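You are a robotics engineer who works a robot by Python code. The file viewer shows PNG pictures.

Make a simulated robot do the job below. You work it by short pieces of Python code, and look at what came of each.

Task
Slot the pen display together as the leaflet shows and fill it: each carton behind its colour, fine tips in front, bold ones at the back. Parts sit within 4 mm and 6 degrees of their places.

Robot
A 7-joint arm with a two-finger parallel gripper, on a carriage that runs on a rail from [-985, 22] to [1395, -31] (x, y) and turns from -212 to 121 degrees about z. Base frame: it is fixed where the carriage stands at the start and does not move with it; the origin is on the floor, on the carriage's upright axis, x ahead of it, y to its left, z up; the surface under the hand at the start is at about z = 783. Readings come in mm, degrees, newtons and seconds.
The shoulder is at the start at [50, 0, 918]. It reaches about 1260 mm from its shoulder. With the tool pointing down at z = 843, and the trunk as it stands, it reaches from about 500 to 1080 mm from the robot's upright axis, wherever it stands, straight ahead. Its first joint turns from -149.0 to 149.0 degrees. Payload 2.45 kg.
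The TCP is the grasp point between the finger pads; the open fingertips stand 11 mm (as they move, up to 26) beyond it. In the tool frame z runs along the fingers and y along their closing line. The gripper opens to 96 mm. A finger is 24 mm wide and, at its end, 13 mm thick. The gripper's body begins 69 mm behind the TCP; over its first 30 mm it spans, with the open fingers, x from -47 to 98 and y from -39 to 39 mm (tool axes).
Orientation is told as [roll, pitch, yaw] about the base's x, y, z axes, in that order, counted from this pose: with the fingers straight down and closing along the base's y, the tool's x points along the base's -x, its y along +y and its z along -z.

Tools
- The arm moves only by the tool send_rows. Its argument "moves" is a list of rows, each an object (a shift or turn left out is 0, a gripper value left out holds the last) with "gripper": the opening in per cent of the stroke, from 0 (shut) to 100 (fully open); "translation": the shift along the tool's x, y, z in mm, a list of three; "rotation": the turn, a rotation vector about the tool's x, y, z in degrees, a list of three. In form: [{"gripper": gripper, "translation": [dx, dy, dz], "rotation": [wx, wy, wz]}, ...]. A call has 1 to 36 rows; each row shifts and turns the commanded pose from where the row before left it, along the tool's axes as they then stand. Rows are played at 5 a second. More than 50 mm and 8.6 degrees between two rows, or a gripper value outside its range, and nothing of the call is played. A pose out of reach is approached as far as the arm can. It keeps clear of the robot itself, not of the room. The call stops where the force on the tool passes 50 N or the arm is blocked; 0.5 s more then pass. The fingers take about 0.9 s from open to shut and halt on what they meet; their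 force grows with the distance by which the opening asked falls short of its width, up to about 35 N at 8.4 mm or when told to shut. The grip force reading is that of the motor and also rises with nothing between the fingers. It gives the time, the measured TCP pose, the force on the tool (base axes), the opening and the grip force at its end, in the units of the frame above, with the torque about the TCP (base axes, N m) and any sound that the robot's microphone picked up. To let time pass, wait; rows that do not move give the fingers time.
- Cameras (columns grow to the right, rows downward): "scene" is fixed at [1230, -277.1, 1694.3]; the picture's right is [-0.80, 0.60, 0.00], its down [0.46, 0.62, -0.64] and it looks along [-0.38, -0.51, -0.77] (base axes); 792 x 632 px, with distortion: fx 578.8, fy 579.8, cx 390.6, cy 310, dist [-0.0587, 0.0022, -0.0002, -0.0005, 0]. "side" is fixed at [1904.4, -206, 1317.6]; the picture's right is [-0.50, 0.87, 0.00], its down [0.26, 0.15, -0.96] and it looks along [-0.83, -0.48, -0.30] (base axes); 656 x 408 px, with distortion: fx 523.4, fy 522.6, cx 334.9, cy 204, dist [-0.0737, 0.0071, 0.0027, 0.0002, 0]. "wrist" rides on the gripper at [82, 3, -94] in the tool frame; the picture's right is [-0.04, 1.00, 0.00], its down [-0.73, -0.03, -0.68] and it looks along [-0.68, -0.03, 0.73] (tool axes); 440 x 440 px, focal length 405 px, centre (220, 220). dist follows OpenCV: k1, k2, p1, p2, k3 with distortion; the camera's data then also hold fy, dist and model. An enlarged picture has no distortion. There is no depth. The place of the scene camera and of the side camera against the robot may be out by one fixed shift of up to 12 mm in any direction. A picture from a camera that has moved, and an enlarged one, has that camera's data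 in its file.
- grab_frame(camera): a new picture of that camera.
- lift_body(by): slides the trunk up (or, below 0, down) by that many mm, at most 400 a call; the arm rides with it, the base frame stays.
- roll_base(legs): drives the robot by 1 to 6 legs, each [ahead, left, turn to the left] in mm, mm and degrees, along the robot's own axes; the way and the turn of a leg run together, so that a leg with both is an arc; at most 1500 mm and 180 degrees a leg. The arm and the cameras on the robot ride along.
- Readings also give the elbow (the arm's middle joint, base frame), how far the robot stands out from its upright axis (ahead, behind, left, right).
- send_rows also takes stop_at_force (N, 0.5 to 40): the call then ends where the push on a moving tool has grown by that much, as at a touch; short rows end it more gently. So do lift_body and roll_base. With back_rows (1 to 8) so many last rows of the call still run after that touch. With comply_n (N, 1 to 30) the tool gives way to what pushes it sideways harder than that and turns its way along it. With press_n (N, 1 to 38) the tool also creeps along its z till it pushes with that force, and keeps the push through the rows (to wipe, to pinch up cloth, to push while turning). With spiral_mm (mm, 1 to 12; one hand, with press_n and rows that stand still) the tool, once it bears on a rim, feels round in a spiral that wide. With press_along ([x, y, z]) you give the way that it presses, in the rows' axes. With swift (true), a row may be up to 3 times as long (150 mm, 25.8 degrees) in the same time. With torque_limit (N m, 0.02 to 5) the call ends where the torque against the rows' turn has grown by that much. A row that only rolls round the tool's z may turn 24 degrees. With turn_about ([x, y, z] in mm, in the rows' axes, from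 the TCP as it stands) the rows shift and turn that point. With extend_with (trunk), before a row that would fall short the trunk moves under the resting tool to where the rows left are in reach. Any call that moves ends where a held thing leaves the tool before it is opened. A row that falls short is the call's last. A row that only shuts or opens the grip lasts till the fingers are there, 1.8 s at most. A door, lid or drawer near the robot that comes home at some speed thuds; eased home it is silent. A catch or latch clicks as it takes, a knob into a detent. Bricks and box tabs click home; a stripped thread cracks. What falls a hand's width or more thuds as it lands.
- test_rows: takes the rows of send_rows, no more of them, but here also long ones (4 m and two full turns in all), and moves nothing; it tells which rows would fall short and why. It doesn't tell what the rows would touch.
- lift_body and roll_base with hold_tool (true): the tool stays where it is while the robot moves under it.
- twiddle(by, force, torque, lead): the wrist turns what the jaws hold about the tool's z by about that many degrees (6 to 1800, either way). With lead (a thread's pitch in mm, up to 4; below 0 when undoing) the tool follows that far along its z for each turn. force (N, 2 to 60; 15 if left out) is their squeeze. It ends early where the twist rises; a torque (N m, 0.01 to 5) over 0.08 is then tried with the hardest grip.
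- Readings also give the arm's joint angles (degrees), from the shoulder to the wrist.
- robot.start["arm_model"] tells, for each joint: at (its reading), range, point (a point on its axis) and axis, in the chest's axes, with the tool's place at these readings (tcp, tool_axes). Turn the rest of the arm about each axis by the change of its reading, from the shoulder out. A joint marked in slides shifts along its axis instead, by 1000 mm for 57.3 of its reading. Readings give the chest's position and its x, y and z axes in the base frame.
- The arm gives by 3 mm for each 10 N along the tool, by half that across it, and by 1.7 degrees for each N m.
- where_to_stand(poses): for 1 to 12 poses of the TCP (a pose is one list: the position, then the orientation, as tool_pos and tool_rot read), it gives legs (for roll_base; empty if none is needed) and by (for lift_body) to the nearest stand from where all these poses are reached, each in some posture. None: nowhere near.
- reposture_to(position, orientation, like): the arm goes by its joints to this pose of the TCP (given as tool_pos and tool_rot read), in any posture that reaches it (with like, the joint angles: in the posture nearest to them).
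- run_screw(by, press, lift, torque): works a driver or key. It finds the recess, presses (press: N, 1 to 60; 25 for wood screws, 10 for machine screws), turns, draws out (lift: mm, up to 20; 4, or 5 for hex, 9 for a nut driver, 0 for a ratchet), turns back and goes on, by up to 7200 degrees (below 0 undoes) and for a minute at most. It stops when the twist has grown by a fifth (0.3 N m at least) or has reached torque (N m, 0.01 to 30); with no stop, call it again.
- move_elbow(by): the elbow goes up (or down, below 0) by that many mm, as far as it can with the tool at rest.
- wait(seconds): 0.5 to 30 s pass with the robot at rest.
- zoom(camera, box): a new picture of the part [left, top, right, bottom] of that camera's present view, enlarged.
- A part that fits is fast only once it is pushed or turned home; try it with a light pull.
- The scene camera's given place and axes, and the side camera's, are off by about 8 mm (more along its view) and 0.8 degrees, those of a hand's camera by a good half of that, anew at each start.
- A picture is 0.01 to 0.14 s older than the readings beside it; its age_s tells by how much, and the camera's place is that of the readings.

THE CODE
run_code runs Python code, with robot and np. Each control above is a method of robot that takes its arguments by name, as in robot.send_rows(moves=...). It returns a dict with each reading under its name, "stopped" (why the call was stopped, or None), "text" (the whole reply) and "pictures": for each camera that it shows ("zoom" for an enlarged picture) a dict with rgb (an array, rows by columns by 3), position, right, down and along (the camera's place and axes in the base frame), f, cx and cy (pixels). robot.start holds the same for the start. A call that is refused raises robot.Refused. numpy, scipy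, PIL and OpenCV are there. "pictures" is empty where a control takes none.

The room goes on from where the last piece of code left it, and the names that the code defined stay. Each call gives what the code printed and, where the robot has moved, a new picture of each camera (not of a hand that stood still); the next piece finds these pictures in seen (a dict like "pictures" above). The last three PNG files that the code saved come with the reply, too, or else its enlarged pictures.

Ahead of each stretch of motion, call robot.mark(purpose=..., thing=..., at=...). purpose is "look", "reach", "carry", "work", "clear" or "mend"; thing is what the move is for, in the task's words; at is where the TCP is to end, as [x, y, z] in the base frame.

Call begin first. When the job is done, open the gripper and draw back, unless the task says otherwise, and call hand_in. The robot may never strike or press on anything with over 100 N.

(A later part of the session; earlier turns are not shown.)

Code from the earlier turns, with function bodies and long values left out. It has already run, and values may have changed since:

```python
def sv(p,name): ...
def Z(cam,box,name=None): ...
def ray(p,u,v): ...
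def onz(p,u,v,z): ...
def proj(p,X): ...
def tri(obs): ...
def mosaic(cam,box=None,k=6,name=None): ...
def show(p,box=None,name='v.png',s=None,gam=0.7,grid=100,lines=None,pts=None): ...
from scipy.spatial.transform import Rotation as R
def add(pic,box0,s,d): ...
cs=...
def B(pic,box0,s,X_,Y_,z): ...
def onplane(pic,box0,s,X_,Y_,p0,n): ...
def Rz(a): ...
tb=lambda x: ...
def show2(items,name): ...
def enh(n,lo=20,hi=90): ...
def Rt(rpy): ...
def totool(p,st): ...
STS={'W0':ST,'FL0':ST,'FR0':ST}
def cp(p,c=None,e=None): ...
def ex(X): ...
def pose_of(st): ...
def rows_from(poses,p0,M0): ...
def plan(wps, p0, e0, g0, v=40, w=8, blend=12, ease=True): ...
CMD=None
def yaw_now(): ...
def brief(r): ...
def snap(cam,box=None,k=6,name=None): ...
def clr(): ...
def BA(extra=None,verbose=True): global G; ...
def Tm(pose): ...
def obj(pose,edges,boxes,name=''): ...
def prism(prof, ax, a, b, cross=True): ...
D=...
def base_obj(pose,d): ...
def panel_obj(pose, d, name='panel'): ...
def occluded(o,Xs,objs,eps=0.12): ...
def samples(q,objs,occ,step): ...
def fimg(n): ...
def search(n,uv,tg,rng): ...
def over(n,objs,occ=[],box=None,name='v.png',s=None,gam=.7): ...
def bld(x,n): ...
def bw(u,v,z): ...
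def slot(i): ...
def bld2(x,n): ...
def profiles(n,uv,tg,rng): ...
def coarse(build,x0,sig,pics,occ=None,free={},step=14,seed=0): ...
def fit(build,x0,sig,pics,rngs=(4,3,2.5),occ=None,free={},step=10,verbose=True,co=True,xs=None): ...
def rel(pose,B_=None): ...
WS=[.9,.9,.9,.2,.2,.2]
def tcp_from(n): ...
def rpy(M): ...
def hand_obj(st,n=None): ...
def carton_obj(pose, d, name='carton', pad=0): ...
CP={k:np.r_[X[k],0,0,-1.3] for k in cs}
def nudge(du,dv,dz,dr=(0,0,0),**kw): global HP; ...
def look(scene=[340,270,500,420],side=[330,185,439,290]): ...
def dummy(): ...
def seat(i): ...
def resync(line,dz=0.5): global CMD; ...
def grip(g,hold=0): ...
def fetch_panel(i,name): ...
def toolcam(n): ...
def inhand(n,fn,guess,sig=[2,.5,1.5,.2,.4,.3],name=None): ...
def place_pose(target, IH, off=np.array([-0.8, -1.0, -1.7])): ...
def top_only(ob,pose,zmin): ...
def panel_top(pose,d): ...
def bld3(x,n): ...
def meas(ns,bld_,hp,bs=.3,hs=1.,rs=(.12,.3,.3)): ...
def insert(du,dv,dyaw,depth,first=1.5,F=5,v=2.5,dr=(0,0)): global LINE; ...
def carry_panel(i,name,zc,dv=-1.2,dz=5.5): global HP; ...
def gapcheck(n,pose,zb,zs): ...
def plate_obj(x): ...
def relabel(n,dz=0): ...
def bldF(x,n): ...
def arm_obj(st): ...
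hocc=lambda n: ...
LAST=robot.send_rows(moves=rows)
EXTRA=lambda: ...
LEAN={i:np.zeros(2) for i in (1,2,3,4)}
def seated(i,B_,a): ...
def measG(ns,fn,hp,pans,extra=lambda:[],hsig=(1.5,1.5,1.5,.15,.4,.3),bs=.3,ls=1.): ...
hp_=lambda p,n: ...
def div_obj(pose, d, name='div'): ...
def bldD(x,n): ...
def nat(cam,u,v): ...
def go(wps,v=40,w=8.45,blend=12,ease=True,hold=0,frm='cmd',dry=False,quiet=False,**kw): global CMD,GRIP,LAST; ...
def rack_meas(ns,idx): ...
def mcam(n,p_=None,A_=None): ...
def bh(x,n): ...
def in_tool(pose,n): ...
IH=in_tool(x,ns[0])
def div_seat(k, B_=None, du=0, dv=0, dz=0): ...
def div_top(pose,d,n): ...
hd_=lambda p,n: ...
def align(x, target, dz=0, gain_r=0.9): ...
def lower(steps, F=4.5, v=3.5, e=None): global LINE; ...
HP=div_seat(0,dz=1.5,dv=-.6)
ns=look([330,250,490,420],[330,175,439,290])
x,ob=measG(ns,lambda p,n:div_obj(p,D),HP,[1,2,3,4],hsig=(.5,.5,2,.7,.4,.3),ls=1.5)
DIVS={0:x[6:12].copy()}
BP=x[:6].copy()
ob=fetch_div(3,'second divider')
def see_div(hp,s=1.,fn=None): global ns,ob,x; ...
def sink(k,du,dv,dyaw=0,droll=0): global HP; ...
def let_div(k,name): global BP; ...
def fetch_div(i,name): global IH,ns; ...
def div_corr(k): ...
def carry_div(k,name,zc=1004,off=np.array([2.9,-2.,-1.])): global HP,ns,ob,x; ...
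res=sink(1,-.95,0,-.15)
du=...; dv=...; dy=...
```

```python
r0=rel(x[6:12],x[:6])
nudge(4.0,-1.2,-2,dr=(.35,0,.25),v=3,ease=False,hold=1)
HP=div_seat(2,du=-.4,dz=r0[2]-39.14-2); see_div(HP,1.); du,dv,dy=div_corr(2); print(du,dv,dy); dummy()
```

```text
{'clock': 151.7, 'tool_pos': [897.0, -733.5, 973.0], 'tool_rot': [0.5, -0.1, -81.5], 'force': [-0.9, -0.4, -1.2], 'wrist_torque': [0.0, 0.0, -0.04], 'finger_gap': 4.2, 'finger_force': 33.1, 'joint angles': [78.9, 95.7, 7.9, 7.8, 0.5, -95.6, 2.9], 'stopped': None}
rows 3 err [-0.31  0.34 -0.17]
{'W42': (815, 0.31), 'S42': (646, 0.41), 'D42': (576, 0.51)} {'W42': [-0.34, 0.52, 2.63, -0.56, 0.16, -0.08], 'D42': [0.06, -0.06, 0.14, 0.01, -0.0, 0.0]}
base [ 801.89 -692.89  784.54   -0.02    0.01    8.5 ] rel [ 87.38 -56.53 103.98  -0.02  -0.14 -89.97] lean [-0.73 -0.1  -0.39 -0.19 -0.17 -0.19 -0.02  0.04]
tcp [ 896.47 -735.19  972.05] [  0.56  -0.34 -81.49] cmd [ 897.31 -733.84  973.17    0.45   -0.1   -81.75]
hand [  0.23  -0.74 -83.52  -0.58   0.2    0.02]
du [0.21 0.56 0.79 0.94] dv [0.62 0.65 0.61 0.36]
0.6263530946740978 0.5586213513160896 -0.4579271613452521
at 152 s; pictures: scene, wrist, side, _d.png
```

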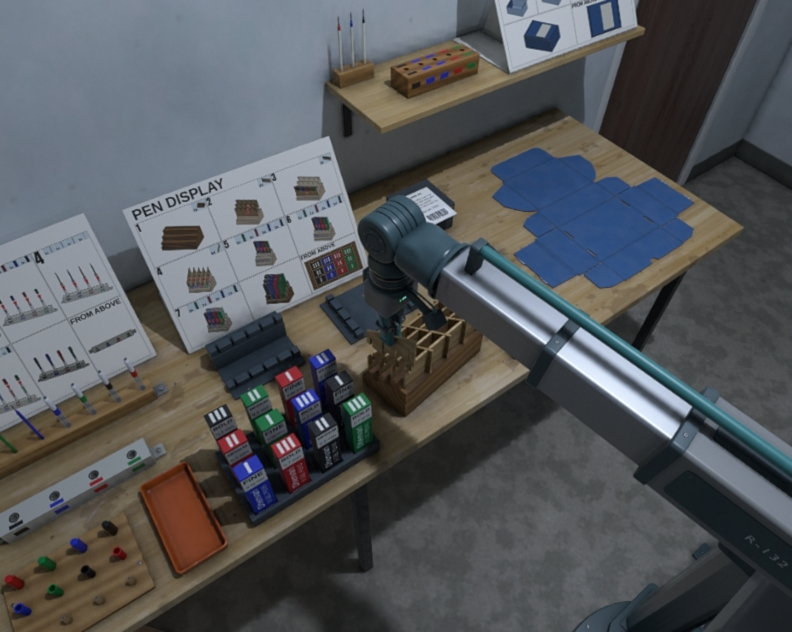

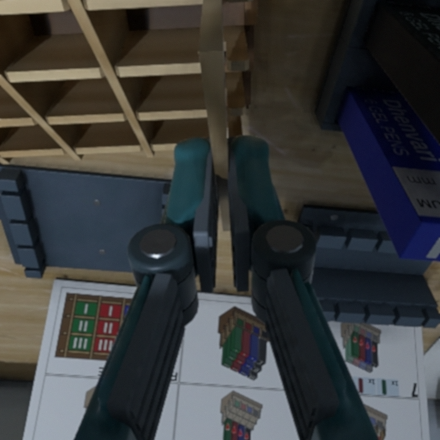

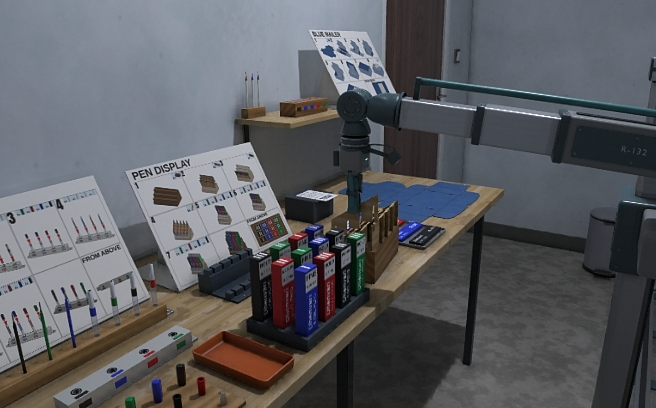

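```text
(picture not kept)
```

```python
res=sink(2,.65,.35,-.2); print(res); over(ns[1],ob,hocc(ns[1]),name='b.png',s=.9)
```

```text
{'clock': 155.9, 'tool_pos': [899.1, -733.3, 907.1], 'tool_rot': [0.4, -0.1, -81.6], 'force': [-0.4, 0.1, 0.4], 'wrist_torque': [-0.02, 0.02, 0.01], 'finger_gap': 4.2, 'finger_force': 33.2, 'joint angles': [78.7, 90.6, 7.8, 7.7, 0.4, -90.5, 3.1], 'stopped': "stopped in row 17: the force on the tool changed by as much as was asked; the commanded pose now lies on the row's line, as far along as the tool got"}
rows 17 err [1.2  0.1  1.28]
went down 65.9
{'W43': (795, 0.35), 'S43': (341, 0.43), 'D43': (475, 0.52)} {'W43': [-0.18, 0.55, 2.03, -0.6, 0.13, 0.05], 'D43': [-0.12, -0.06, 0.17, 0.01, 0.01, 0.01]}
base [ 801.9  -692.97  784.47   -0.02    0.      8.45] rel [ 88.62 -56.53  39.01  -0.05  -0.1  -90.24] lean [-0.53  0.4  -0.53  0.49  0.25  0.43  0.26  0.82]
tcp [ 897.9  -735.15  907.23] [  0.37  -0.34 -81.62] cmd [ 897.9  -733.4   907.27    0.45   -0.1   -81.95]
hand [  0.2   -0.68 -83.75  -0.43   0.24  -0.17]
relabel [-0.   -1.75 -0.04]
-0.1337245679858583
at 156 s; pictures: scene, wrist, side, b.png
```

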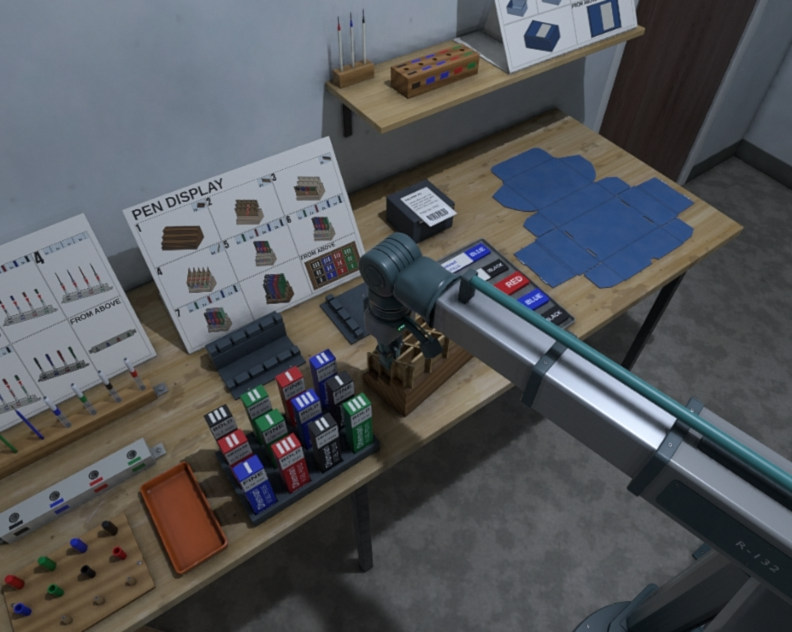

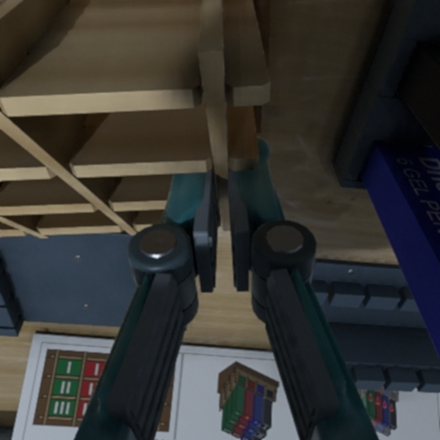

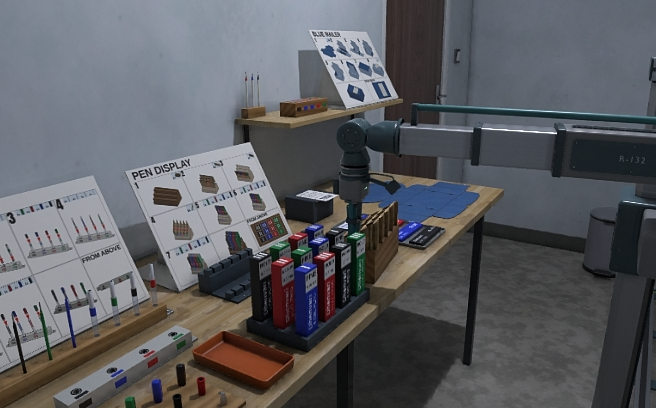

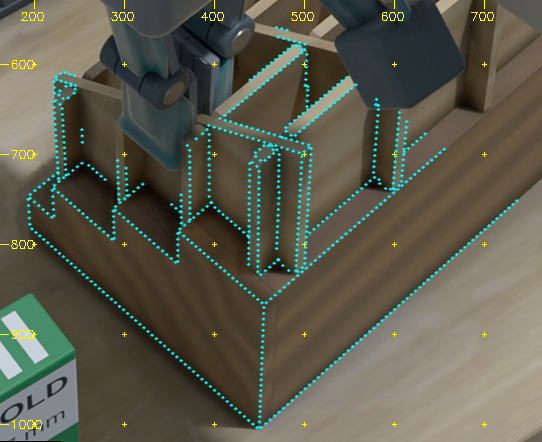

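```python
D.update(sl=17.4,sw_=4.6,sp=9.2,cw=38.,cd=24.5,cH=147.3)
def carton_full(pose,d,nstr,vis=None):
    a,b,h=d['cw']/2,d['cd']/2,(d['cH'] if vis is None else vis)
    E=prism([(-a,0),(a,0),(a,-h),(-a,-h)],1,-b,b)
    if vis is not None: E=[e for e in E if not(e[0][2]==-h and e[1][2]==-h)]
    for i in range(nstr):
        c=(i-(nstr-1)/2)*d['sp']; w,l=d['sw_']/2,d['sl']/2; q=[[c-w,-l,.05],[c+w,-l,.05],[c+w,l,.05],[c-w,l,.05]]; E+=[[q[j],q[(j+1)%4]] for j in range(4)]
    return obj(pose,E,[([-a,-b,-d['cH']],[a,b,0])],'carton')
CK=list(cs); dk3=['cw','cd','sl','sw_','sp']
def bldC(x,n):
    d=dict(D); d.update(zip(dk3,x[36:41])); return [carton_full([x[3*i],x[3*i+1],x[41],0,0,x[3*i+2]],d,int(k[1]),115) for i,k in enumerate(CK)]
x0=np.r_[np.concatenate([[CP[k][0],CP[k][1],-1.3] for k in CK]),[D[k] for k in dk3],937.55]
xc=fit(bldC,x0,np.r_[np.tile([.6,.6,.6],12),[.6,.6,.6,.4,.4],.3],['S0','D0','W1'],occ=lambda n:[hand_obj(STS[n],n)] if n=='W1' else [],free={'W1':WS,'D0':[.5,.5,.5,.02,.02,.02]},step=14,co=False,rngs=(5,4,3,2.5))
print(dict(zip(CK,xc[:36].reshape(12,3).round(2).tolist())),xc[36:])
over('S0',bldC(xc,0),name='a.png',s=1); over('W1',bldC(xc,0),[hand_obj(STS['W1'],'W1')],name='b.png',s=.9)
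```

```text
{'S0': (1078, 0.4), 'D0': (804, 0.34), 'W1': (430, 0.33)} {'W1': [-1.12, -2.09, 1.13, -0.24, 0.19, 0.14], 'D0': [-0.31, -0.49, -0.03, -0.01, 0.02, -0.03]}
{'K3': [1187.05, -780.4, -0.97], 'G2': [1125.78, -779.06, -1.24], 'R1': [1064.5, -777.64, -1.3], 'B2': [1003.04, -776.21, -0.95], 'R2': [1188.35, -728.95, -0.75], 'G1': [1127.1, -727.47, -1.3], 'B3': [1065.56, -726.16, -0.75], 'K1': [1004.25, -724.59, -2.08], 'B1': [1189.52, -677.38, -0.73], 'R3': [1128.19, -676.02, -0.87], 'K2': [1066.83, -674.64, -0.95], 'G3': [1005.49, -673.3, -0.82]} [ 37.26  23.46  18.13   4.98   8.91 937.68]
at 156 s; pictures: a.png, b.png
```

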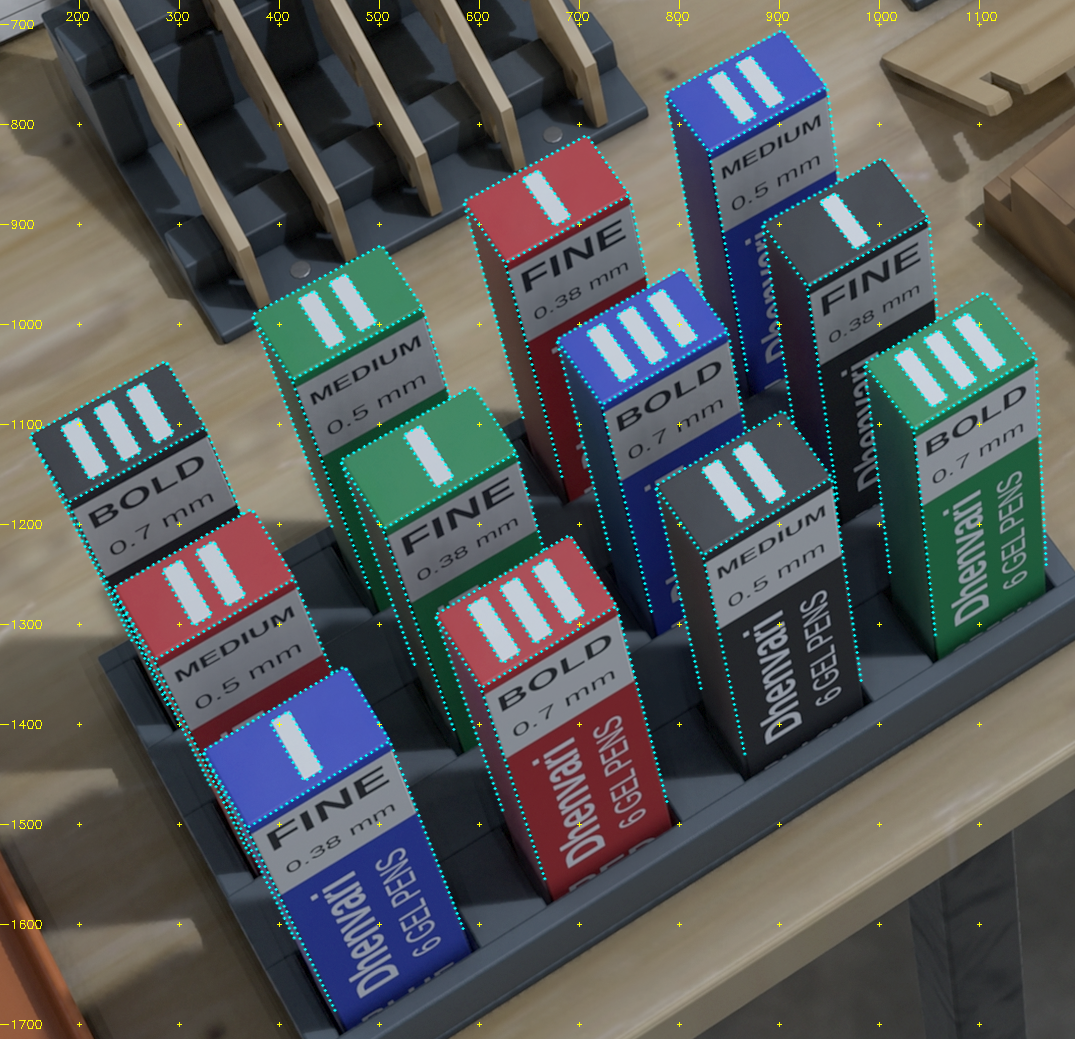

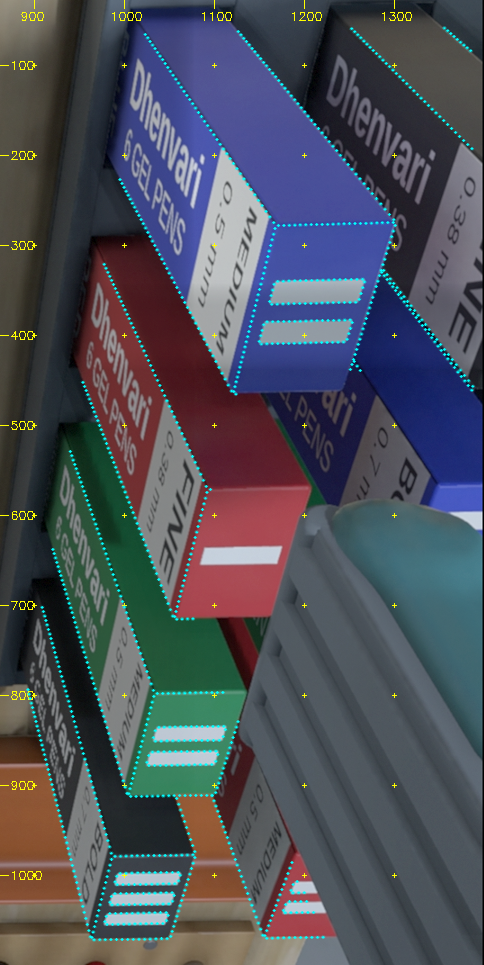

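```python
D.update(zip(dk3,xc[36:41])); CP={k:np.r_[xc[3*i:3*i+2],937.65,0,0,xc[3*i+2]] for i,k in enumerate(CK)}
let_div(2,'fifth divider')
NAME={k:{'K':'black','B':'blue','R':'red','G':'green'}[k[0]]+' '+{'1':'fine','2':'medium','3':'bold'}[k[1]]+' carton' for k in CK}
RACK=list(CK); PLACED={}; STATIC={}
def rack_objs(skip=None): return [carton_full(CP[k],D,int(k[1]),115) for k in RACK if k!=skip]
def rack_see(n):
    fit(lambda x,n_:rack_objs(),[0.],[1.],[n],occ=lambda n_:[hand_obj(STS[n_],n_)],free={n:[2,2,2,.25,.25,.25]},step=12); t_,M_=tcp_from(n); print('tcp',t_,rpy(M_),'cmd',CMD)
c=CMD[:3].copy(); p=CP['K3']; T=np.r_[p[:2],937.65-19+22.2]
robot.mark(purpose='reach',thing=NAME['K3'],at=T.round(1).tolist())
go([(c+[0,0,36],None,14),([925,-748,990],-72,14),([1100,-775,995],-20,37),([T[0],T[1],990],p[5],37),(T+[0,0,28],[0,0,p[5]],37)],v=36,blend=6)
ns=look(None,None); rack_see(ns[0]); over(ns[0],rack_objs(),[hand_obj(LAST,ns[0])],name='a.png',box=[0,0,1320,1000],s=.6)
```

```text
{'clock': 156.6, 'tool_pos': [899.1, -733.3, 907.1], 'tool_rot': [0.4, -0.1, -82.1], 'force': [0.2, 0.1, 0.2], 'wrist_torque': [0.03, -0.02, -0.01], 'finger_gap': 12.7, 'finger_force': 0.1, 'joint angles': [78.7, 90.6, 7.8, 7.7, 0.4, -90.5, 3.6], 'stopped': None}
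rows 1 err [ 1.2   1.85 -0.13]
{'clock': 159.9, 'tool_pos': [1188.2, -776.3, 967.3], 'tool_rot': [-0.1, 0.3, -0.8], 'force': [0.2, -0.4, -0.4], 'wrist_torque': [-0.04, -0.01, -0.02], 'finger_gap': 35.4, 'finger_force': 0.0, 'joint angles': [60.3, 94.5, 12.1, 12.0, -0.3, -94.5, -59.3], 'stopped': None}
rows 14 err [ 1.15  4.1  -1.55]
{'W44': (458, 0.57)} {'W44': [-1.33, -2.75, -0.52, -0.25, 0.09, 0.13]}
tcp [1183.68 -779.11  967.05] [-0.03  0.4  -0.93] cmd [1187.05 -780.4   968.85    0.      0.     -0.97]
at 160 s; pictures: scene, wrist, side, a.png
```

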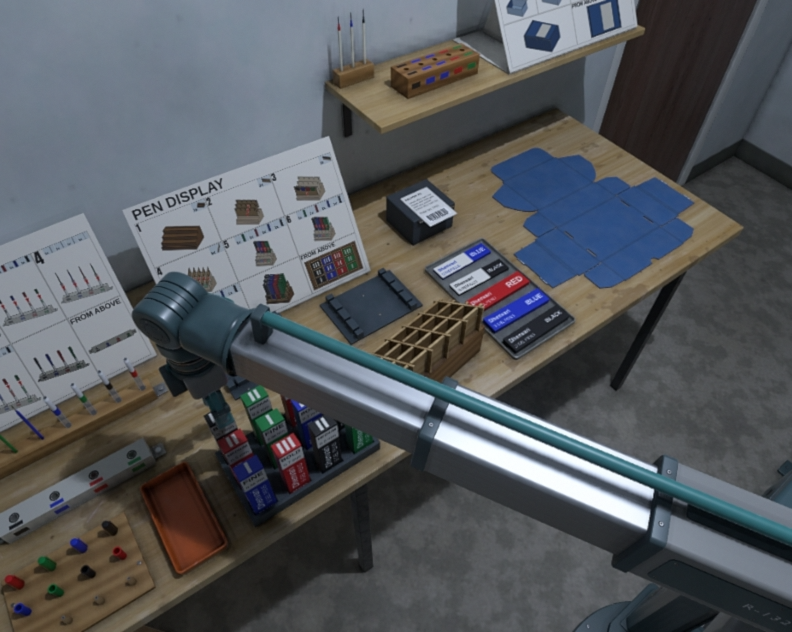

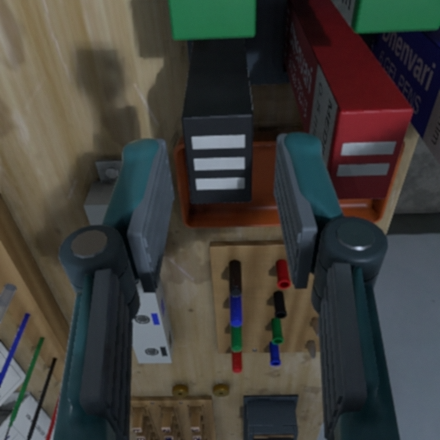

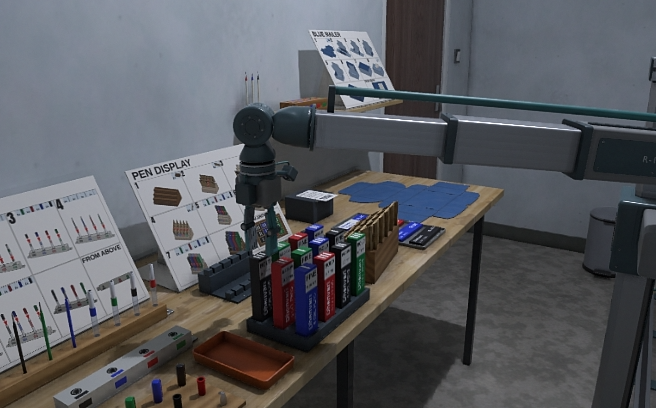

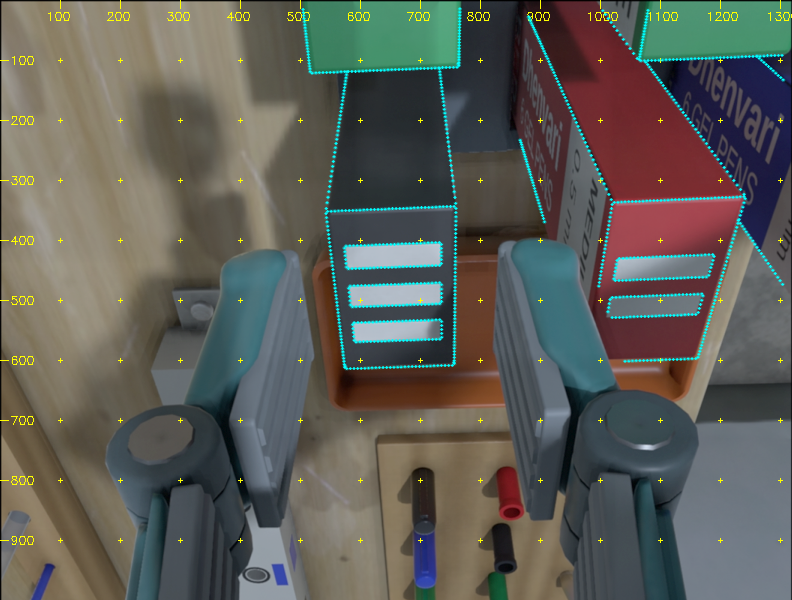

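```python
SC=np.array([1.011,1.005,1.005])
def rows_from(poses,p0,M0):
    rows=[];p,M=p0,M0
    for q,N,g in poses:
        rows.append({'gripper':float(np.clip(g,0,100)),'translation':(M.T@((q-p)*SC)).round(3).tolist(),'rotation':np.degrees(R.from_matrix(M.T@N).as_rotvec()).round(3).tolist()}); p,M=q,N
    return rows
relabel(ns[0])
go([(T+[0,0,14],None,None),(T,None,None)],v=16,blend=3,quiet=True); grip(18.5,1)
def cell(k,B_=None,du=0,dv=0,dz=0): # pose of the carton's top
    B_=BP if B_ is None else B_; col='KBRG'.index(k[0])-1.5; row=int(k[1]); v,h=slot(row+1)
    return np.r_[B_[:3]+Rz(B_[5])@[0.05+col*D['np_']+du,v+.05-D['pv']/2+dv,h+D['cH']+dz],0,0,B_[5]]
def held(k,yaw_rel):
    global ns
    ns=look(None,None); b=lambda x,n:[carton_full(x,D,int(k[1]),100)]
    g=np.r_[0,0,CP[k][2]-CMD[2],0,0,yaw_rel]
    ih=inhand(ns[0],lambda p,d:carton_full(p,d,int(k[1]),100),g,[2,1,1.5,.5,.5,.7],name='a.png'); print('in hand',ih); return ih
IH=held('K3',0)
```

```text
relabel [-3.37  1.29 -1.8 ]
{'clock': 162.1, 'tool_pos': [1192.2, -778.9, 942.4], 'tool_rot': [-0.1, 0.3, -0.9], 'force': [-0.2, -0.3, 1.1], 'wrist_torque': [0.02, -0.02, 0.02], 'finger_gap': 23.8, 'finger_force': 19.6, 'joint angles': [60.1, 92.8, 12.1, 12.0, -0.3, -92.8, -59.1], 'stopped': None}
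rows 2 err [5.15 1.5  1.55]
{'T': (427, 0.34)} {}
in hand [ 0.88 -0.11 -5.54  0.07 -1.26 -0.38]
at 162 s; pictures: scene, wrist, side, a.png
```

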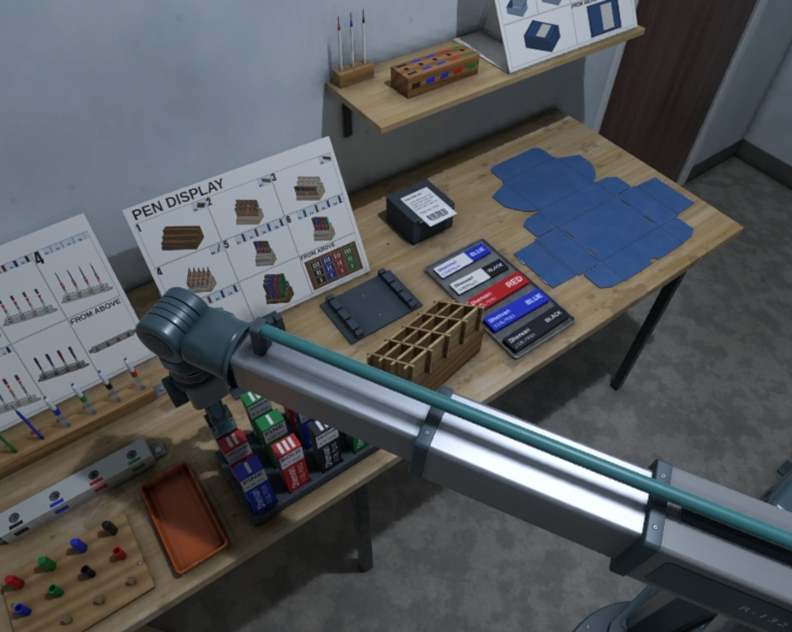

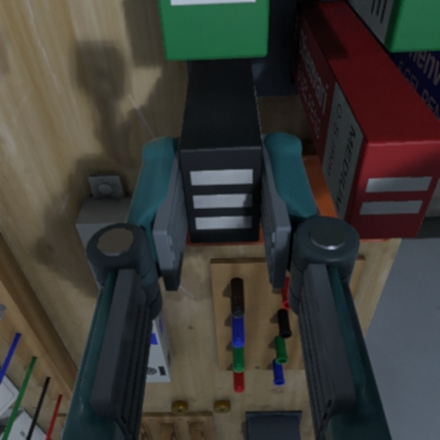

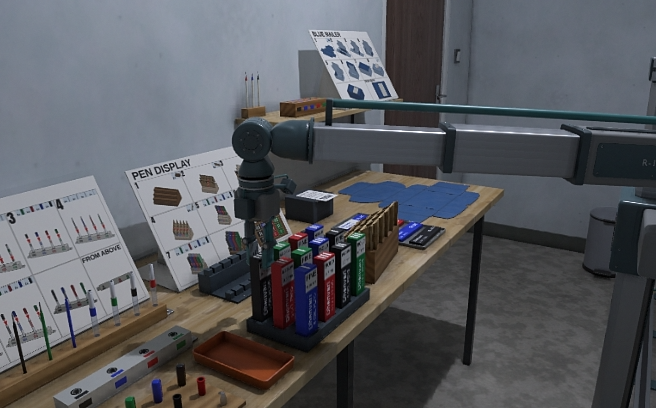

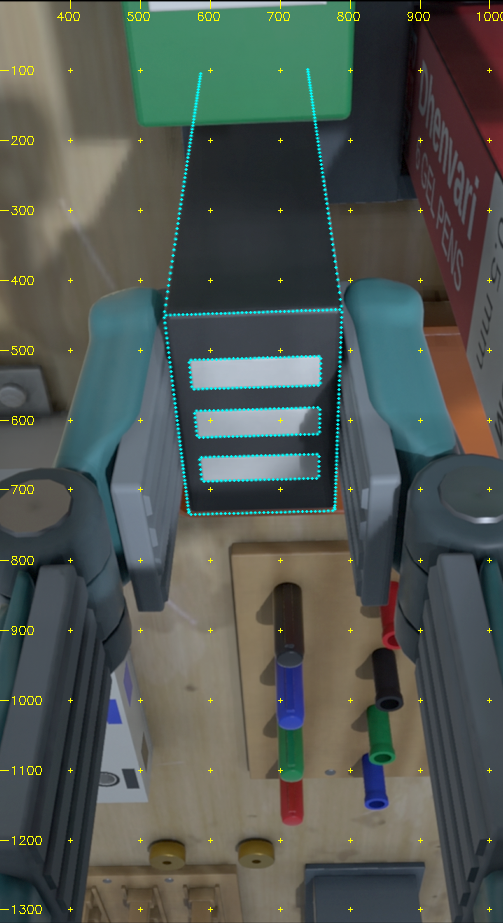

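```python
def disp_objs(B_):
    return [base_obj(B_,D)]+[panel_obj(seated(i,B_,LEAN[i]),D) for i in (1,2,3,4)]+[div_obj(p,D) for p in DIVS.values()]+[carton_full(p,D,int(k[1])) for k,p in PLACED.items()]
def see_carton(k,hp,s=1.5,rs=.5,show_=True):
    global ns,x,ob
    ns=look([330,215,520,420],[320,150,429,290]); B0=BP.copy()
    def b(x,n):
        # the whole display shifts with x[:3]
        o=disp_objs(B0); dM=Rz(x[2]); c=B0[:3]
        for q in o:
            q['E']=(q['E']-c)@dM.T+c+[x[0],x[1],0]
        return o+[carton_full(x[3:9],D,int(k[1]))]
    x=fit(b,np.r_[0,0,0,hp],[.25,.25,.08,s,s,s,rs,rs,.5],ns,occ=lambda n:hocc(n)+rack_objs(),free={n:([1.8,1.8,1.8,.25,.25,.25] if n[0]=='W' else [.5,.5,.5,.02,.02,.02]) for n in ns if n[0]!='S'},step=14)
    ob=b(x,''); B1=B0+np.r_[x[0],x[1],0,0,0,x[2]]; t,M=Tm(x[3:9]); bot=t-M[:,2]*D['cH']
    tgt=rel(cell(k)); r_=rel(np.r_[bot,x[6:9]],B1); err=np.r_[tgt[:2]-r_[:2],r_[2]-(tgt[2]-D['cH'])]
    t_,M_=tcp_from(ns[0]); print('shift',x[:3],'need du,dv | height',err,'tilt',r_[3:],'tcp-cmd',t_-CMD[:3],'hand',in_tool(x[3:9],ns[0]))
    if show_:
        over(ns[0],ob,hocc(ns[0]),name='a.png',box=[0,0,1320,900],s=.55,gam=.6); over(ns[1],ob,hocc(ns[1])+rack_objs(),name='b.png',s=.7)
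    else: dummy()
    return err,r_[3:]
def carry_carton(k,yaw_rel,zb=952,dv_app=0,off=np.zeros(3)):
    global HP
    RACK.remove(k); HP=cell(k,dz=67.5); ya=HP[5]-yaw_rel; c=CMD[:3].copy()
    T=HP[:3]-Rz(ya)@IH[:3]-off; zt=zb+D['cH']-IH[2]; nv=Rz(BP[5])[:,1]
    robot.mark(purpose='carry',thing=NAME[k],at=(T-[0,0,67]).round(1).tolist())
    z1=948+D['cH']-IH[2]; A=np.r_[T[:2]+nv[:2]*dv_app,zt]; dirn=(A-c)[:2]/np.linalg.norm((A-c)[:2])
    wps=[(np.r_[c[:2],z1],None,None),(np.r_[c[:2]+dirn*25,max(z1+10,min(zt,z1+30))],None,None)]
    if zt>z1+30: wps.append((np.r_[A[:2]+(c[:2]-A[:2])*(max(0.2,(935-A[0])/(c[0]-A[0]))),zt+3],(CMD[5]+ya)/2,None))
    wps+=[(A,ya,None),(T+nv*dv_app*.15+[0,0,min(18,(zt-T[2])/2)],ya,None),(T,[CMD[3],CMD[4],ya],None)]
    go(wps,v=40,blend=5,hold=1)
    return see_carton(k,HP)
err,tl=carry_carton('K3',0)
```

```text
{'clock': 166.2, 'tool_pos': [739.2, -727.0, 1087.6], 'tool_rot': [0.0, 0.1, 8.4], 'force': [-0.5, -0.4, -0.9], 'wrist_torque': [-0.02, 0.01, 0.02], 'finger_gap': 23.8, 'finger_force': 18.9, 'joint angles': [91.2, 104.8, 7.9, 7.8, -0.1, -104.6, -99.5], 'stopped': None}
rows 19 err [-0.34  1.27  4.28]
{'W46': (497, 0.45), 'S46': (1043, 0.44), 'D46': (586, 0.49)} {'W46': [-2.61, -0.68, 1.1, -0.16, -0.07, -0.28], 'D46': [-0.1, 0.11, 0.13, 0.01, 0.01, 0.02]}
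shift [0.08 0.15 0.01] need du,dv | height [ 1.01  0.51 70.57] tilt [-0.2  -0.24  0.23] tcp-cmd [-0.77  0.12  2.13] hand [ 0.13 -0.18 -4.61  0.15 -0.52  0.21]
at 166 s; pictures: scene, wrist, side, a.png, b.png
```

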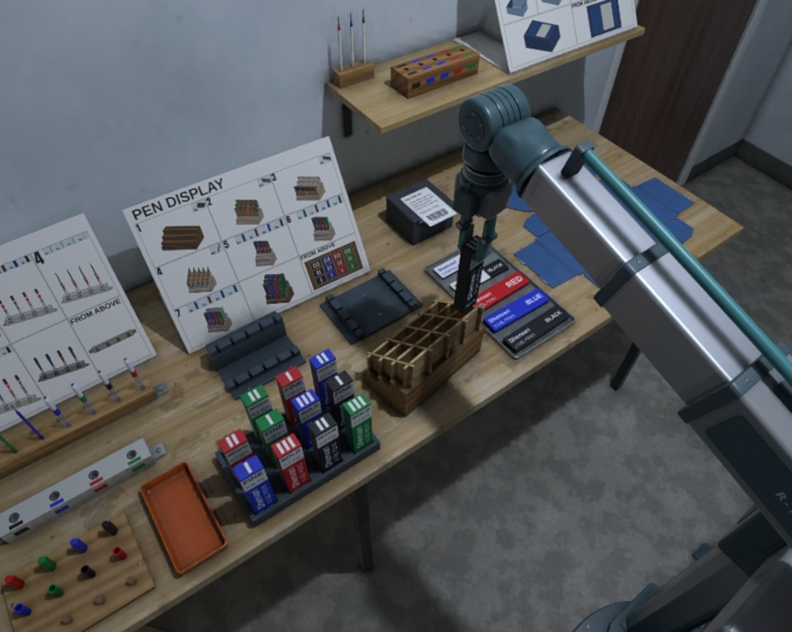

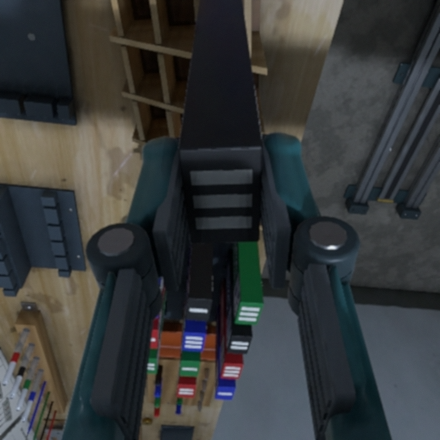

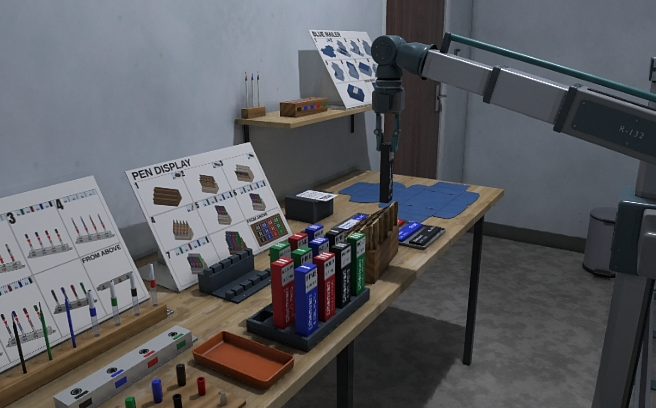

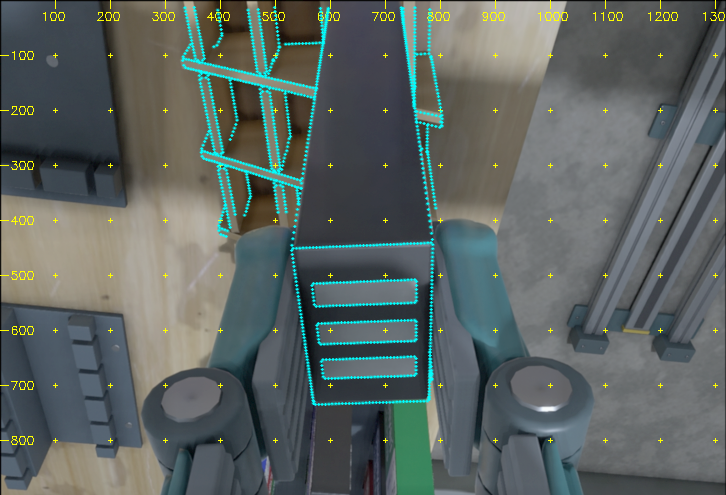

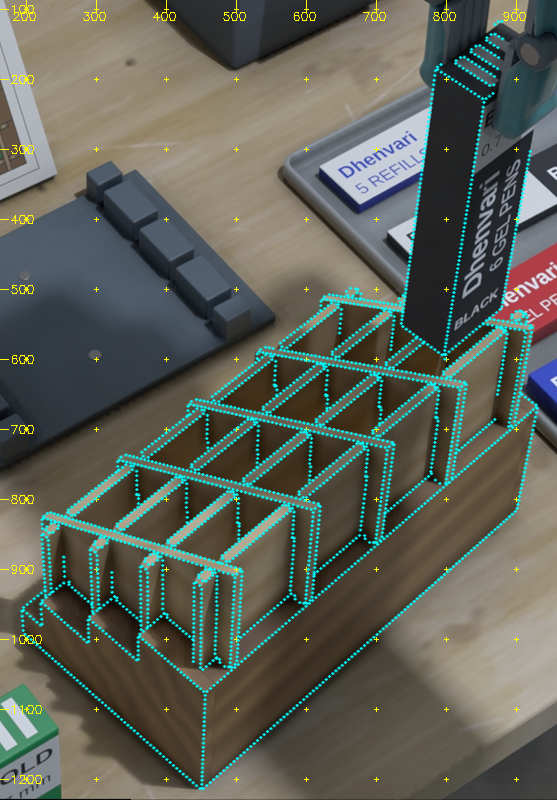

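```python
def seat_carton(k,err,tl,stop_above=None):
    row=int(k[1]); lean=-np.radians((LEAN[row][1]+LEAN[row+1][1])/2)*55
    du,dv=err[0],err[1]+lean*.8; e=CMD[3:6]+[0,0,-tl[2]*.7]
    depth=err[2]+2.5 if stop_above is None else err[2]-stop_above
    dz=lower([(du,dv,-4),(du,dv,-depth)],F=4,v=5,e=e); left=err[2]-dz; print('left',left); return left
left=seat_carton('K3',err,tl)
err,tl=see_carton('K3',cell('K3',dz=left),1.,show_=False)
```

```text
{'clock': 170.0, 'tool_pos': [739.0, -725.4, 1017.5], 'tool_rot': [-0.1, 0.1, 8.4], 'force': [-0.4, 0.5, -0.1], 'wrist_torque': [-0.01, -0.03, -0.01], 'finger_gap': 23.8, 'finger_force': 19.3, 'joint angles': [91.1, 99.4, 7.5, 7.4, -0.1, -99.2, -99.4], 'stopped': "stopped in row 15: the force on the tool changed by as much as was asked; the commanded pose now lies on the row's line, as far along as the tool got"}
rows 15 err [-1.53  2.69  7.25]
went down 70.1
left 0.46650145699422296
{'W47': (637, 0.59), 'S47': (986, 0.43), 'D47': (567, 0.48)} {'W47': [-1.15, -0.03, 0.21, -0.12, 0.06, -0.07], 'D47': [-0.03, 0.05, 0.45, 0.0, 0.0, 0.01]}
shift [ 0.1   0.18 -0.01] need du,dv | height [-0.31  0.96  1.45] tilt [-0.16 -0.3   0.36] tcp-cmd [-0.62 -0.61  3.25] hand [ 0.24  0.02 -4.74  0.05 -0.5   0.41]
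at 170 s; pictures: scene, wrist, side, _d.png
```

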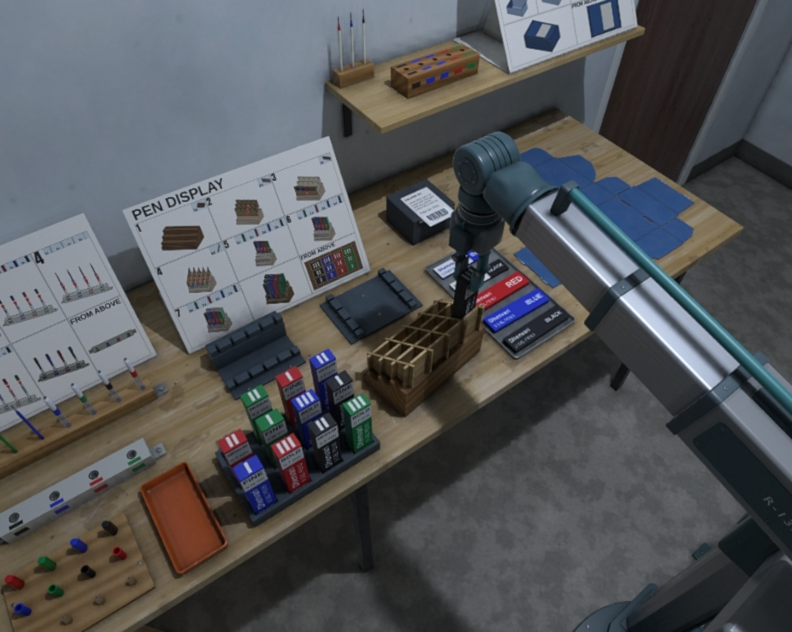

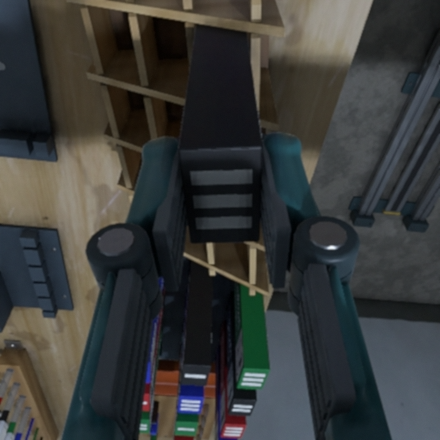

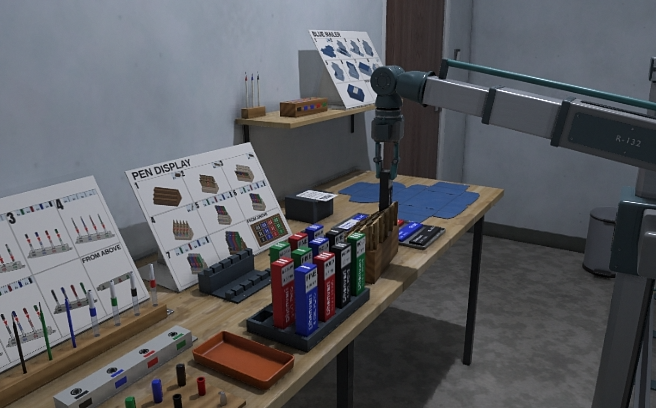

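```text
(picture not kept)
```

```python
D['cH']=148.1
def let_carton(k,g):
    PLACED[k]=x[3:9].copy(); PLACED[k][3:5]=0; PLACED[k][2]=cell(k)[2]; relabel(ns[0],-.5)
    robot.mark(purpose='clear',thing=NAME[k],at=(CMD[:3]+[0,0,28]).round(1).tolist()); grip(g)
def fetch_carton(k,mode,depth,off=np.zeros(3)):
    global IH
    c=CMD[:3].copy(); p=CP[k]; yr=0 if mode=='a' else 90; ya=p[5]-yr; g=37 if mode=='a' else 50
    T=np.r_[p[:2],937.65-depth+(22.2 if mode=='a' else 21.5)]-off
    robot.mark(purpose='reach',thing=NAME[k],at=T.round(1).tolist())
    zs=max(c[2]+26,1044); f=(930-c[0])/(T[0]-c[0]); m=np.r_[c[:2]+(T-c)[:2]*f,zs]
    go([(np.r_[c[:2],zs],None,None),(m,CMD[5]+(ya-CMD[5])*.6,g),([T[0],T[1],990],ya,g),(T+[0,0,18],[0,0,ya],g),(T,None,g)],v=38,blend=6,quiet=True)
    grip(18.5 if mode=='a' else 33,1)
    IH=held(k,yr); IH[3:5]=0; IH[2]+=.5; IH[0]-=.4
    w=LAST['finger_gap']; assert abs(w-(23.8 if mode=='a' else 37.8))<1.5,w
    return yr
let_carton('K3',37)
yr=fetch_carton('B3','a',19); err,tl=carry_carton('B3',yr,off=np.array([-.7,0,2.]))
```

```text
relabel [-0.62 -0.61  3.25]
{'clock': 170.6, 'tool_pos': [739.0, -725.4, 1017.4], 'tool_rot': [0.0, 0.1, 8.4], 'force': [-0.5, 1.2, 0.4], 'wrist_torque': [-0.05, -0.03, -0.02], 'finger_gap': 35.8, 'finger_force': 0.8, 'joint angles': [91.1, 99.4, 7.5, 7.4, -0.1, -99.2, -99.4], 'stopped': None}
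rows 1 err [-0.91  3.3   1.44]
{'clock': 174.7, 'tool_pos': [1069.3, -725.0, 940.7], 'tool_rot': [0.1, 0.2, -0.5], 'force': [-0.2, -0.2, 0.6], 'wrist_torque': [-0.02, -0.02, 0.02], 'finger_gap': 23.6, 'finger_force': 19.8, 'joint angles': [66.0, 93.1, 9.1, 9.1, -0.2, -93.3, -65.3], 'stopped': None}
rows 2 err [ 3.74  1.16 -0.15]
{'T': (453, 0.39)} {}
in hand [-0.44  0.1  -4.41 -0.06 -0.33  0.45]
{'clock': 178.0, 'tool_pos': [786.3, -719.2, 1083.7], 'tool_rot': [0.1, -0.1, 8.4], 'force': [-0.5, -0.2, 0.3], 'wrist_torque': [-0.01, -0.02, 0.01], 'finger_gap': 23.6, 'finger_force': 19.2, 'joint angles': [87.4, 104.6, 7.7, 7.7, 0.2, -104.7, -95.6], 'stopped': None}
rows 15 err [0.78 2.55 3.21]
{'W49': (506, 0.45), 'S49': (997, 0.49), 'D49': (616, 0.56)} {'W49': [-0.92, -0.61, 1.04, -0.2, 0.01, -0.28], 'D49': [-0.07, 0.09, 0.03, 0.01, 0.01, 0.04]}
shift [0.09 0.12 0.04] need du,dv | height [-2.75  0.62 66.48] tilt [-0.15 -0.18  0.31] tcp-cmd [1.21 0.23 1.55] hand [-0.35  0.02 -4.49  0.   -0.16  0.35]
at 178 s; pictures: scene, wrist, side, a.png, b.png
```

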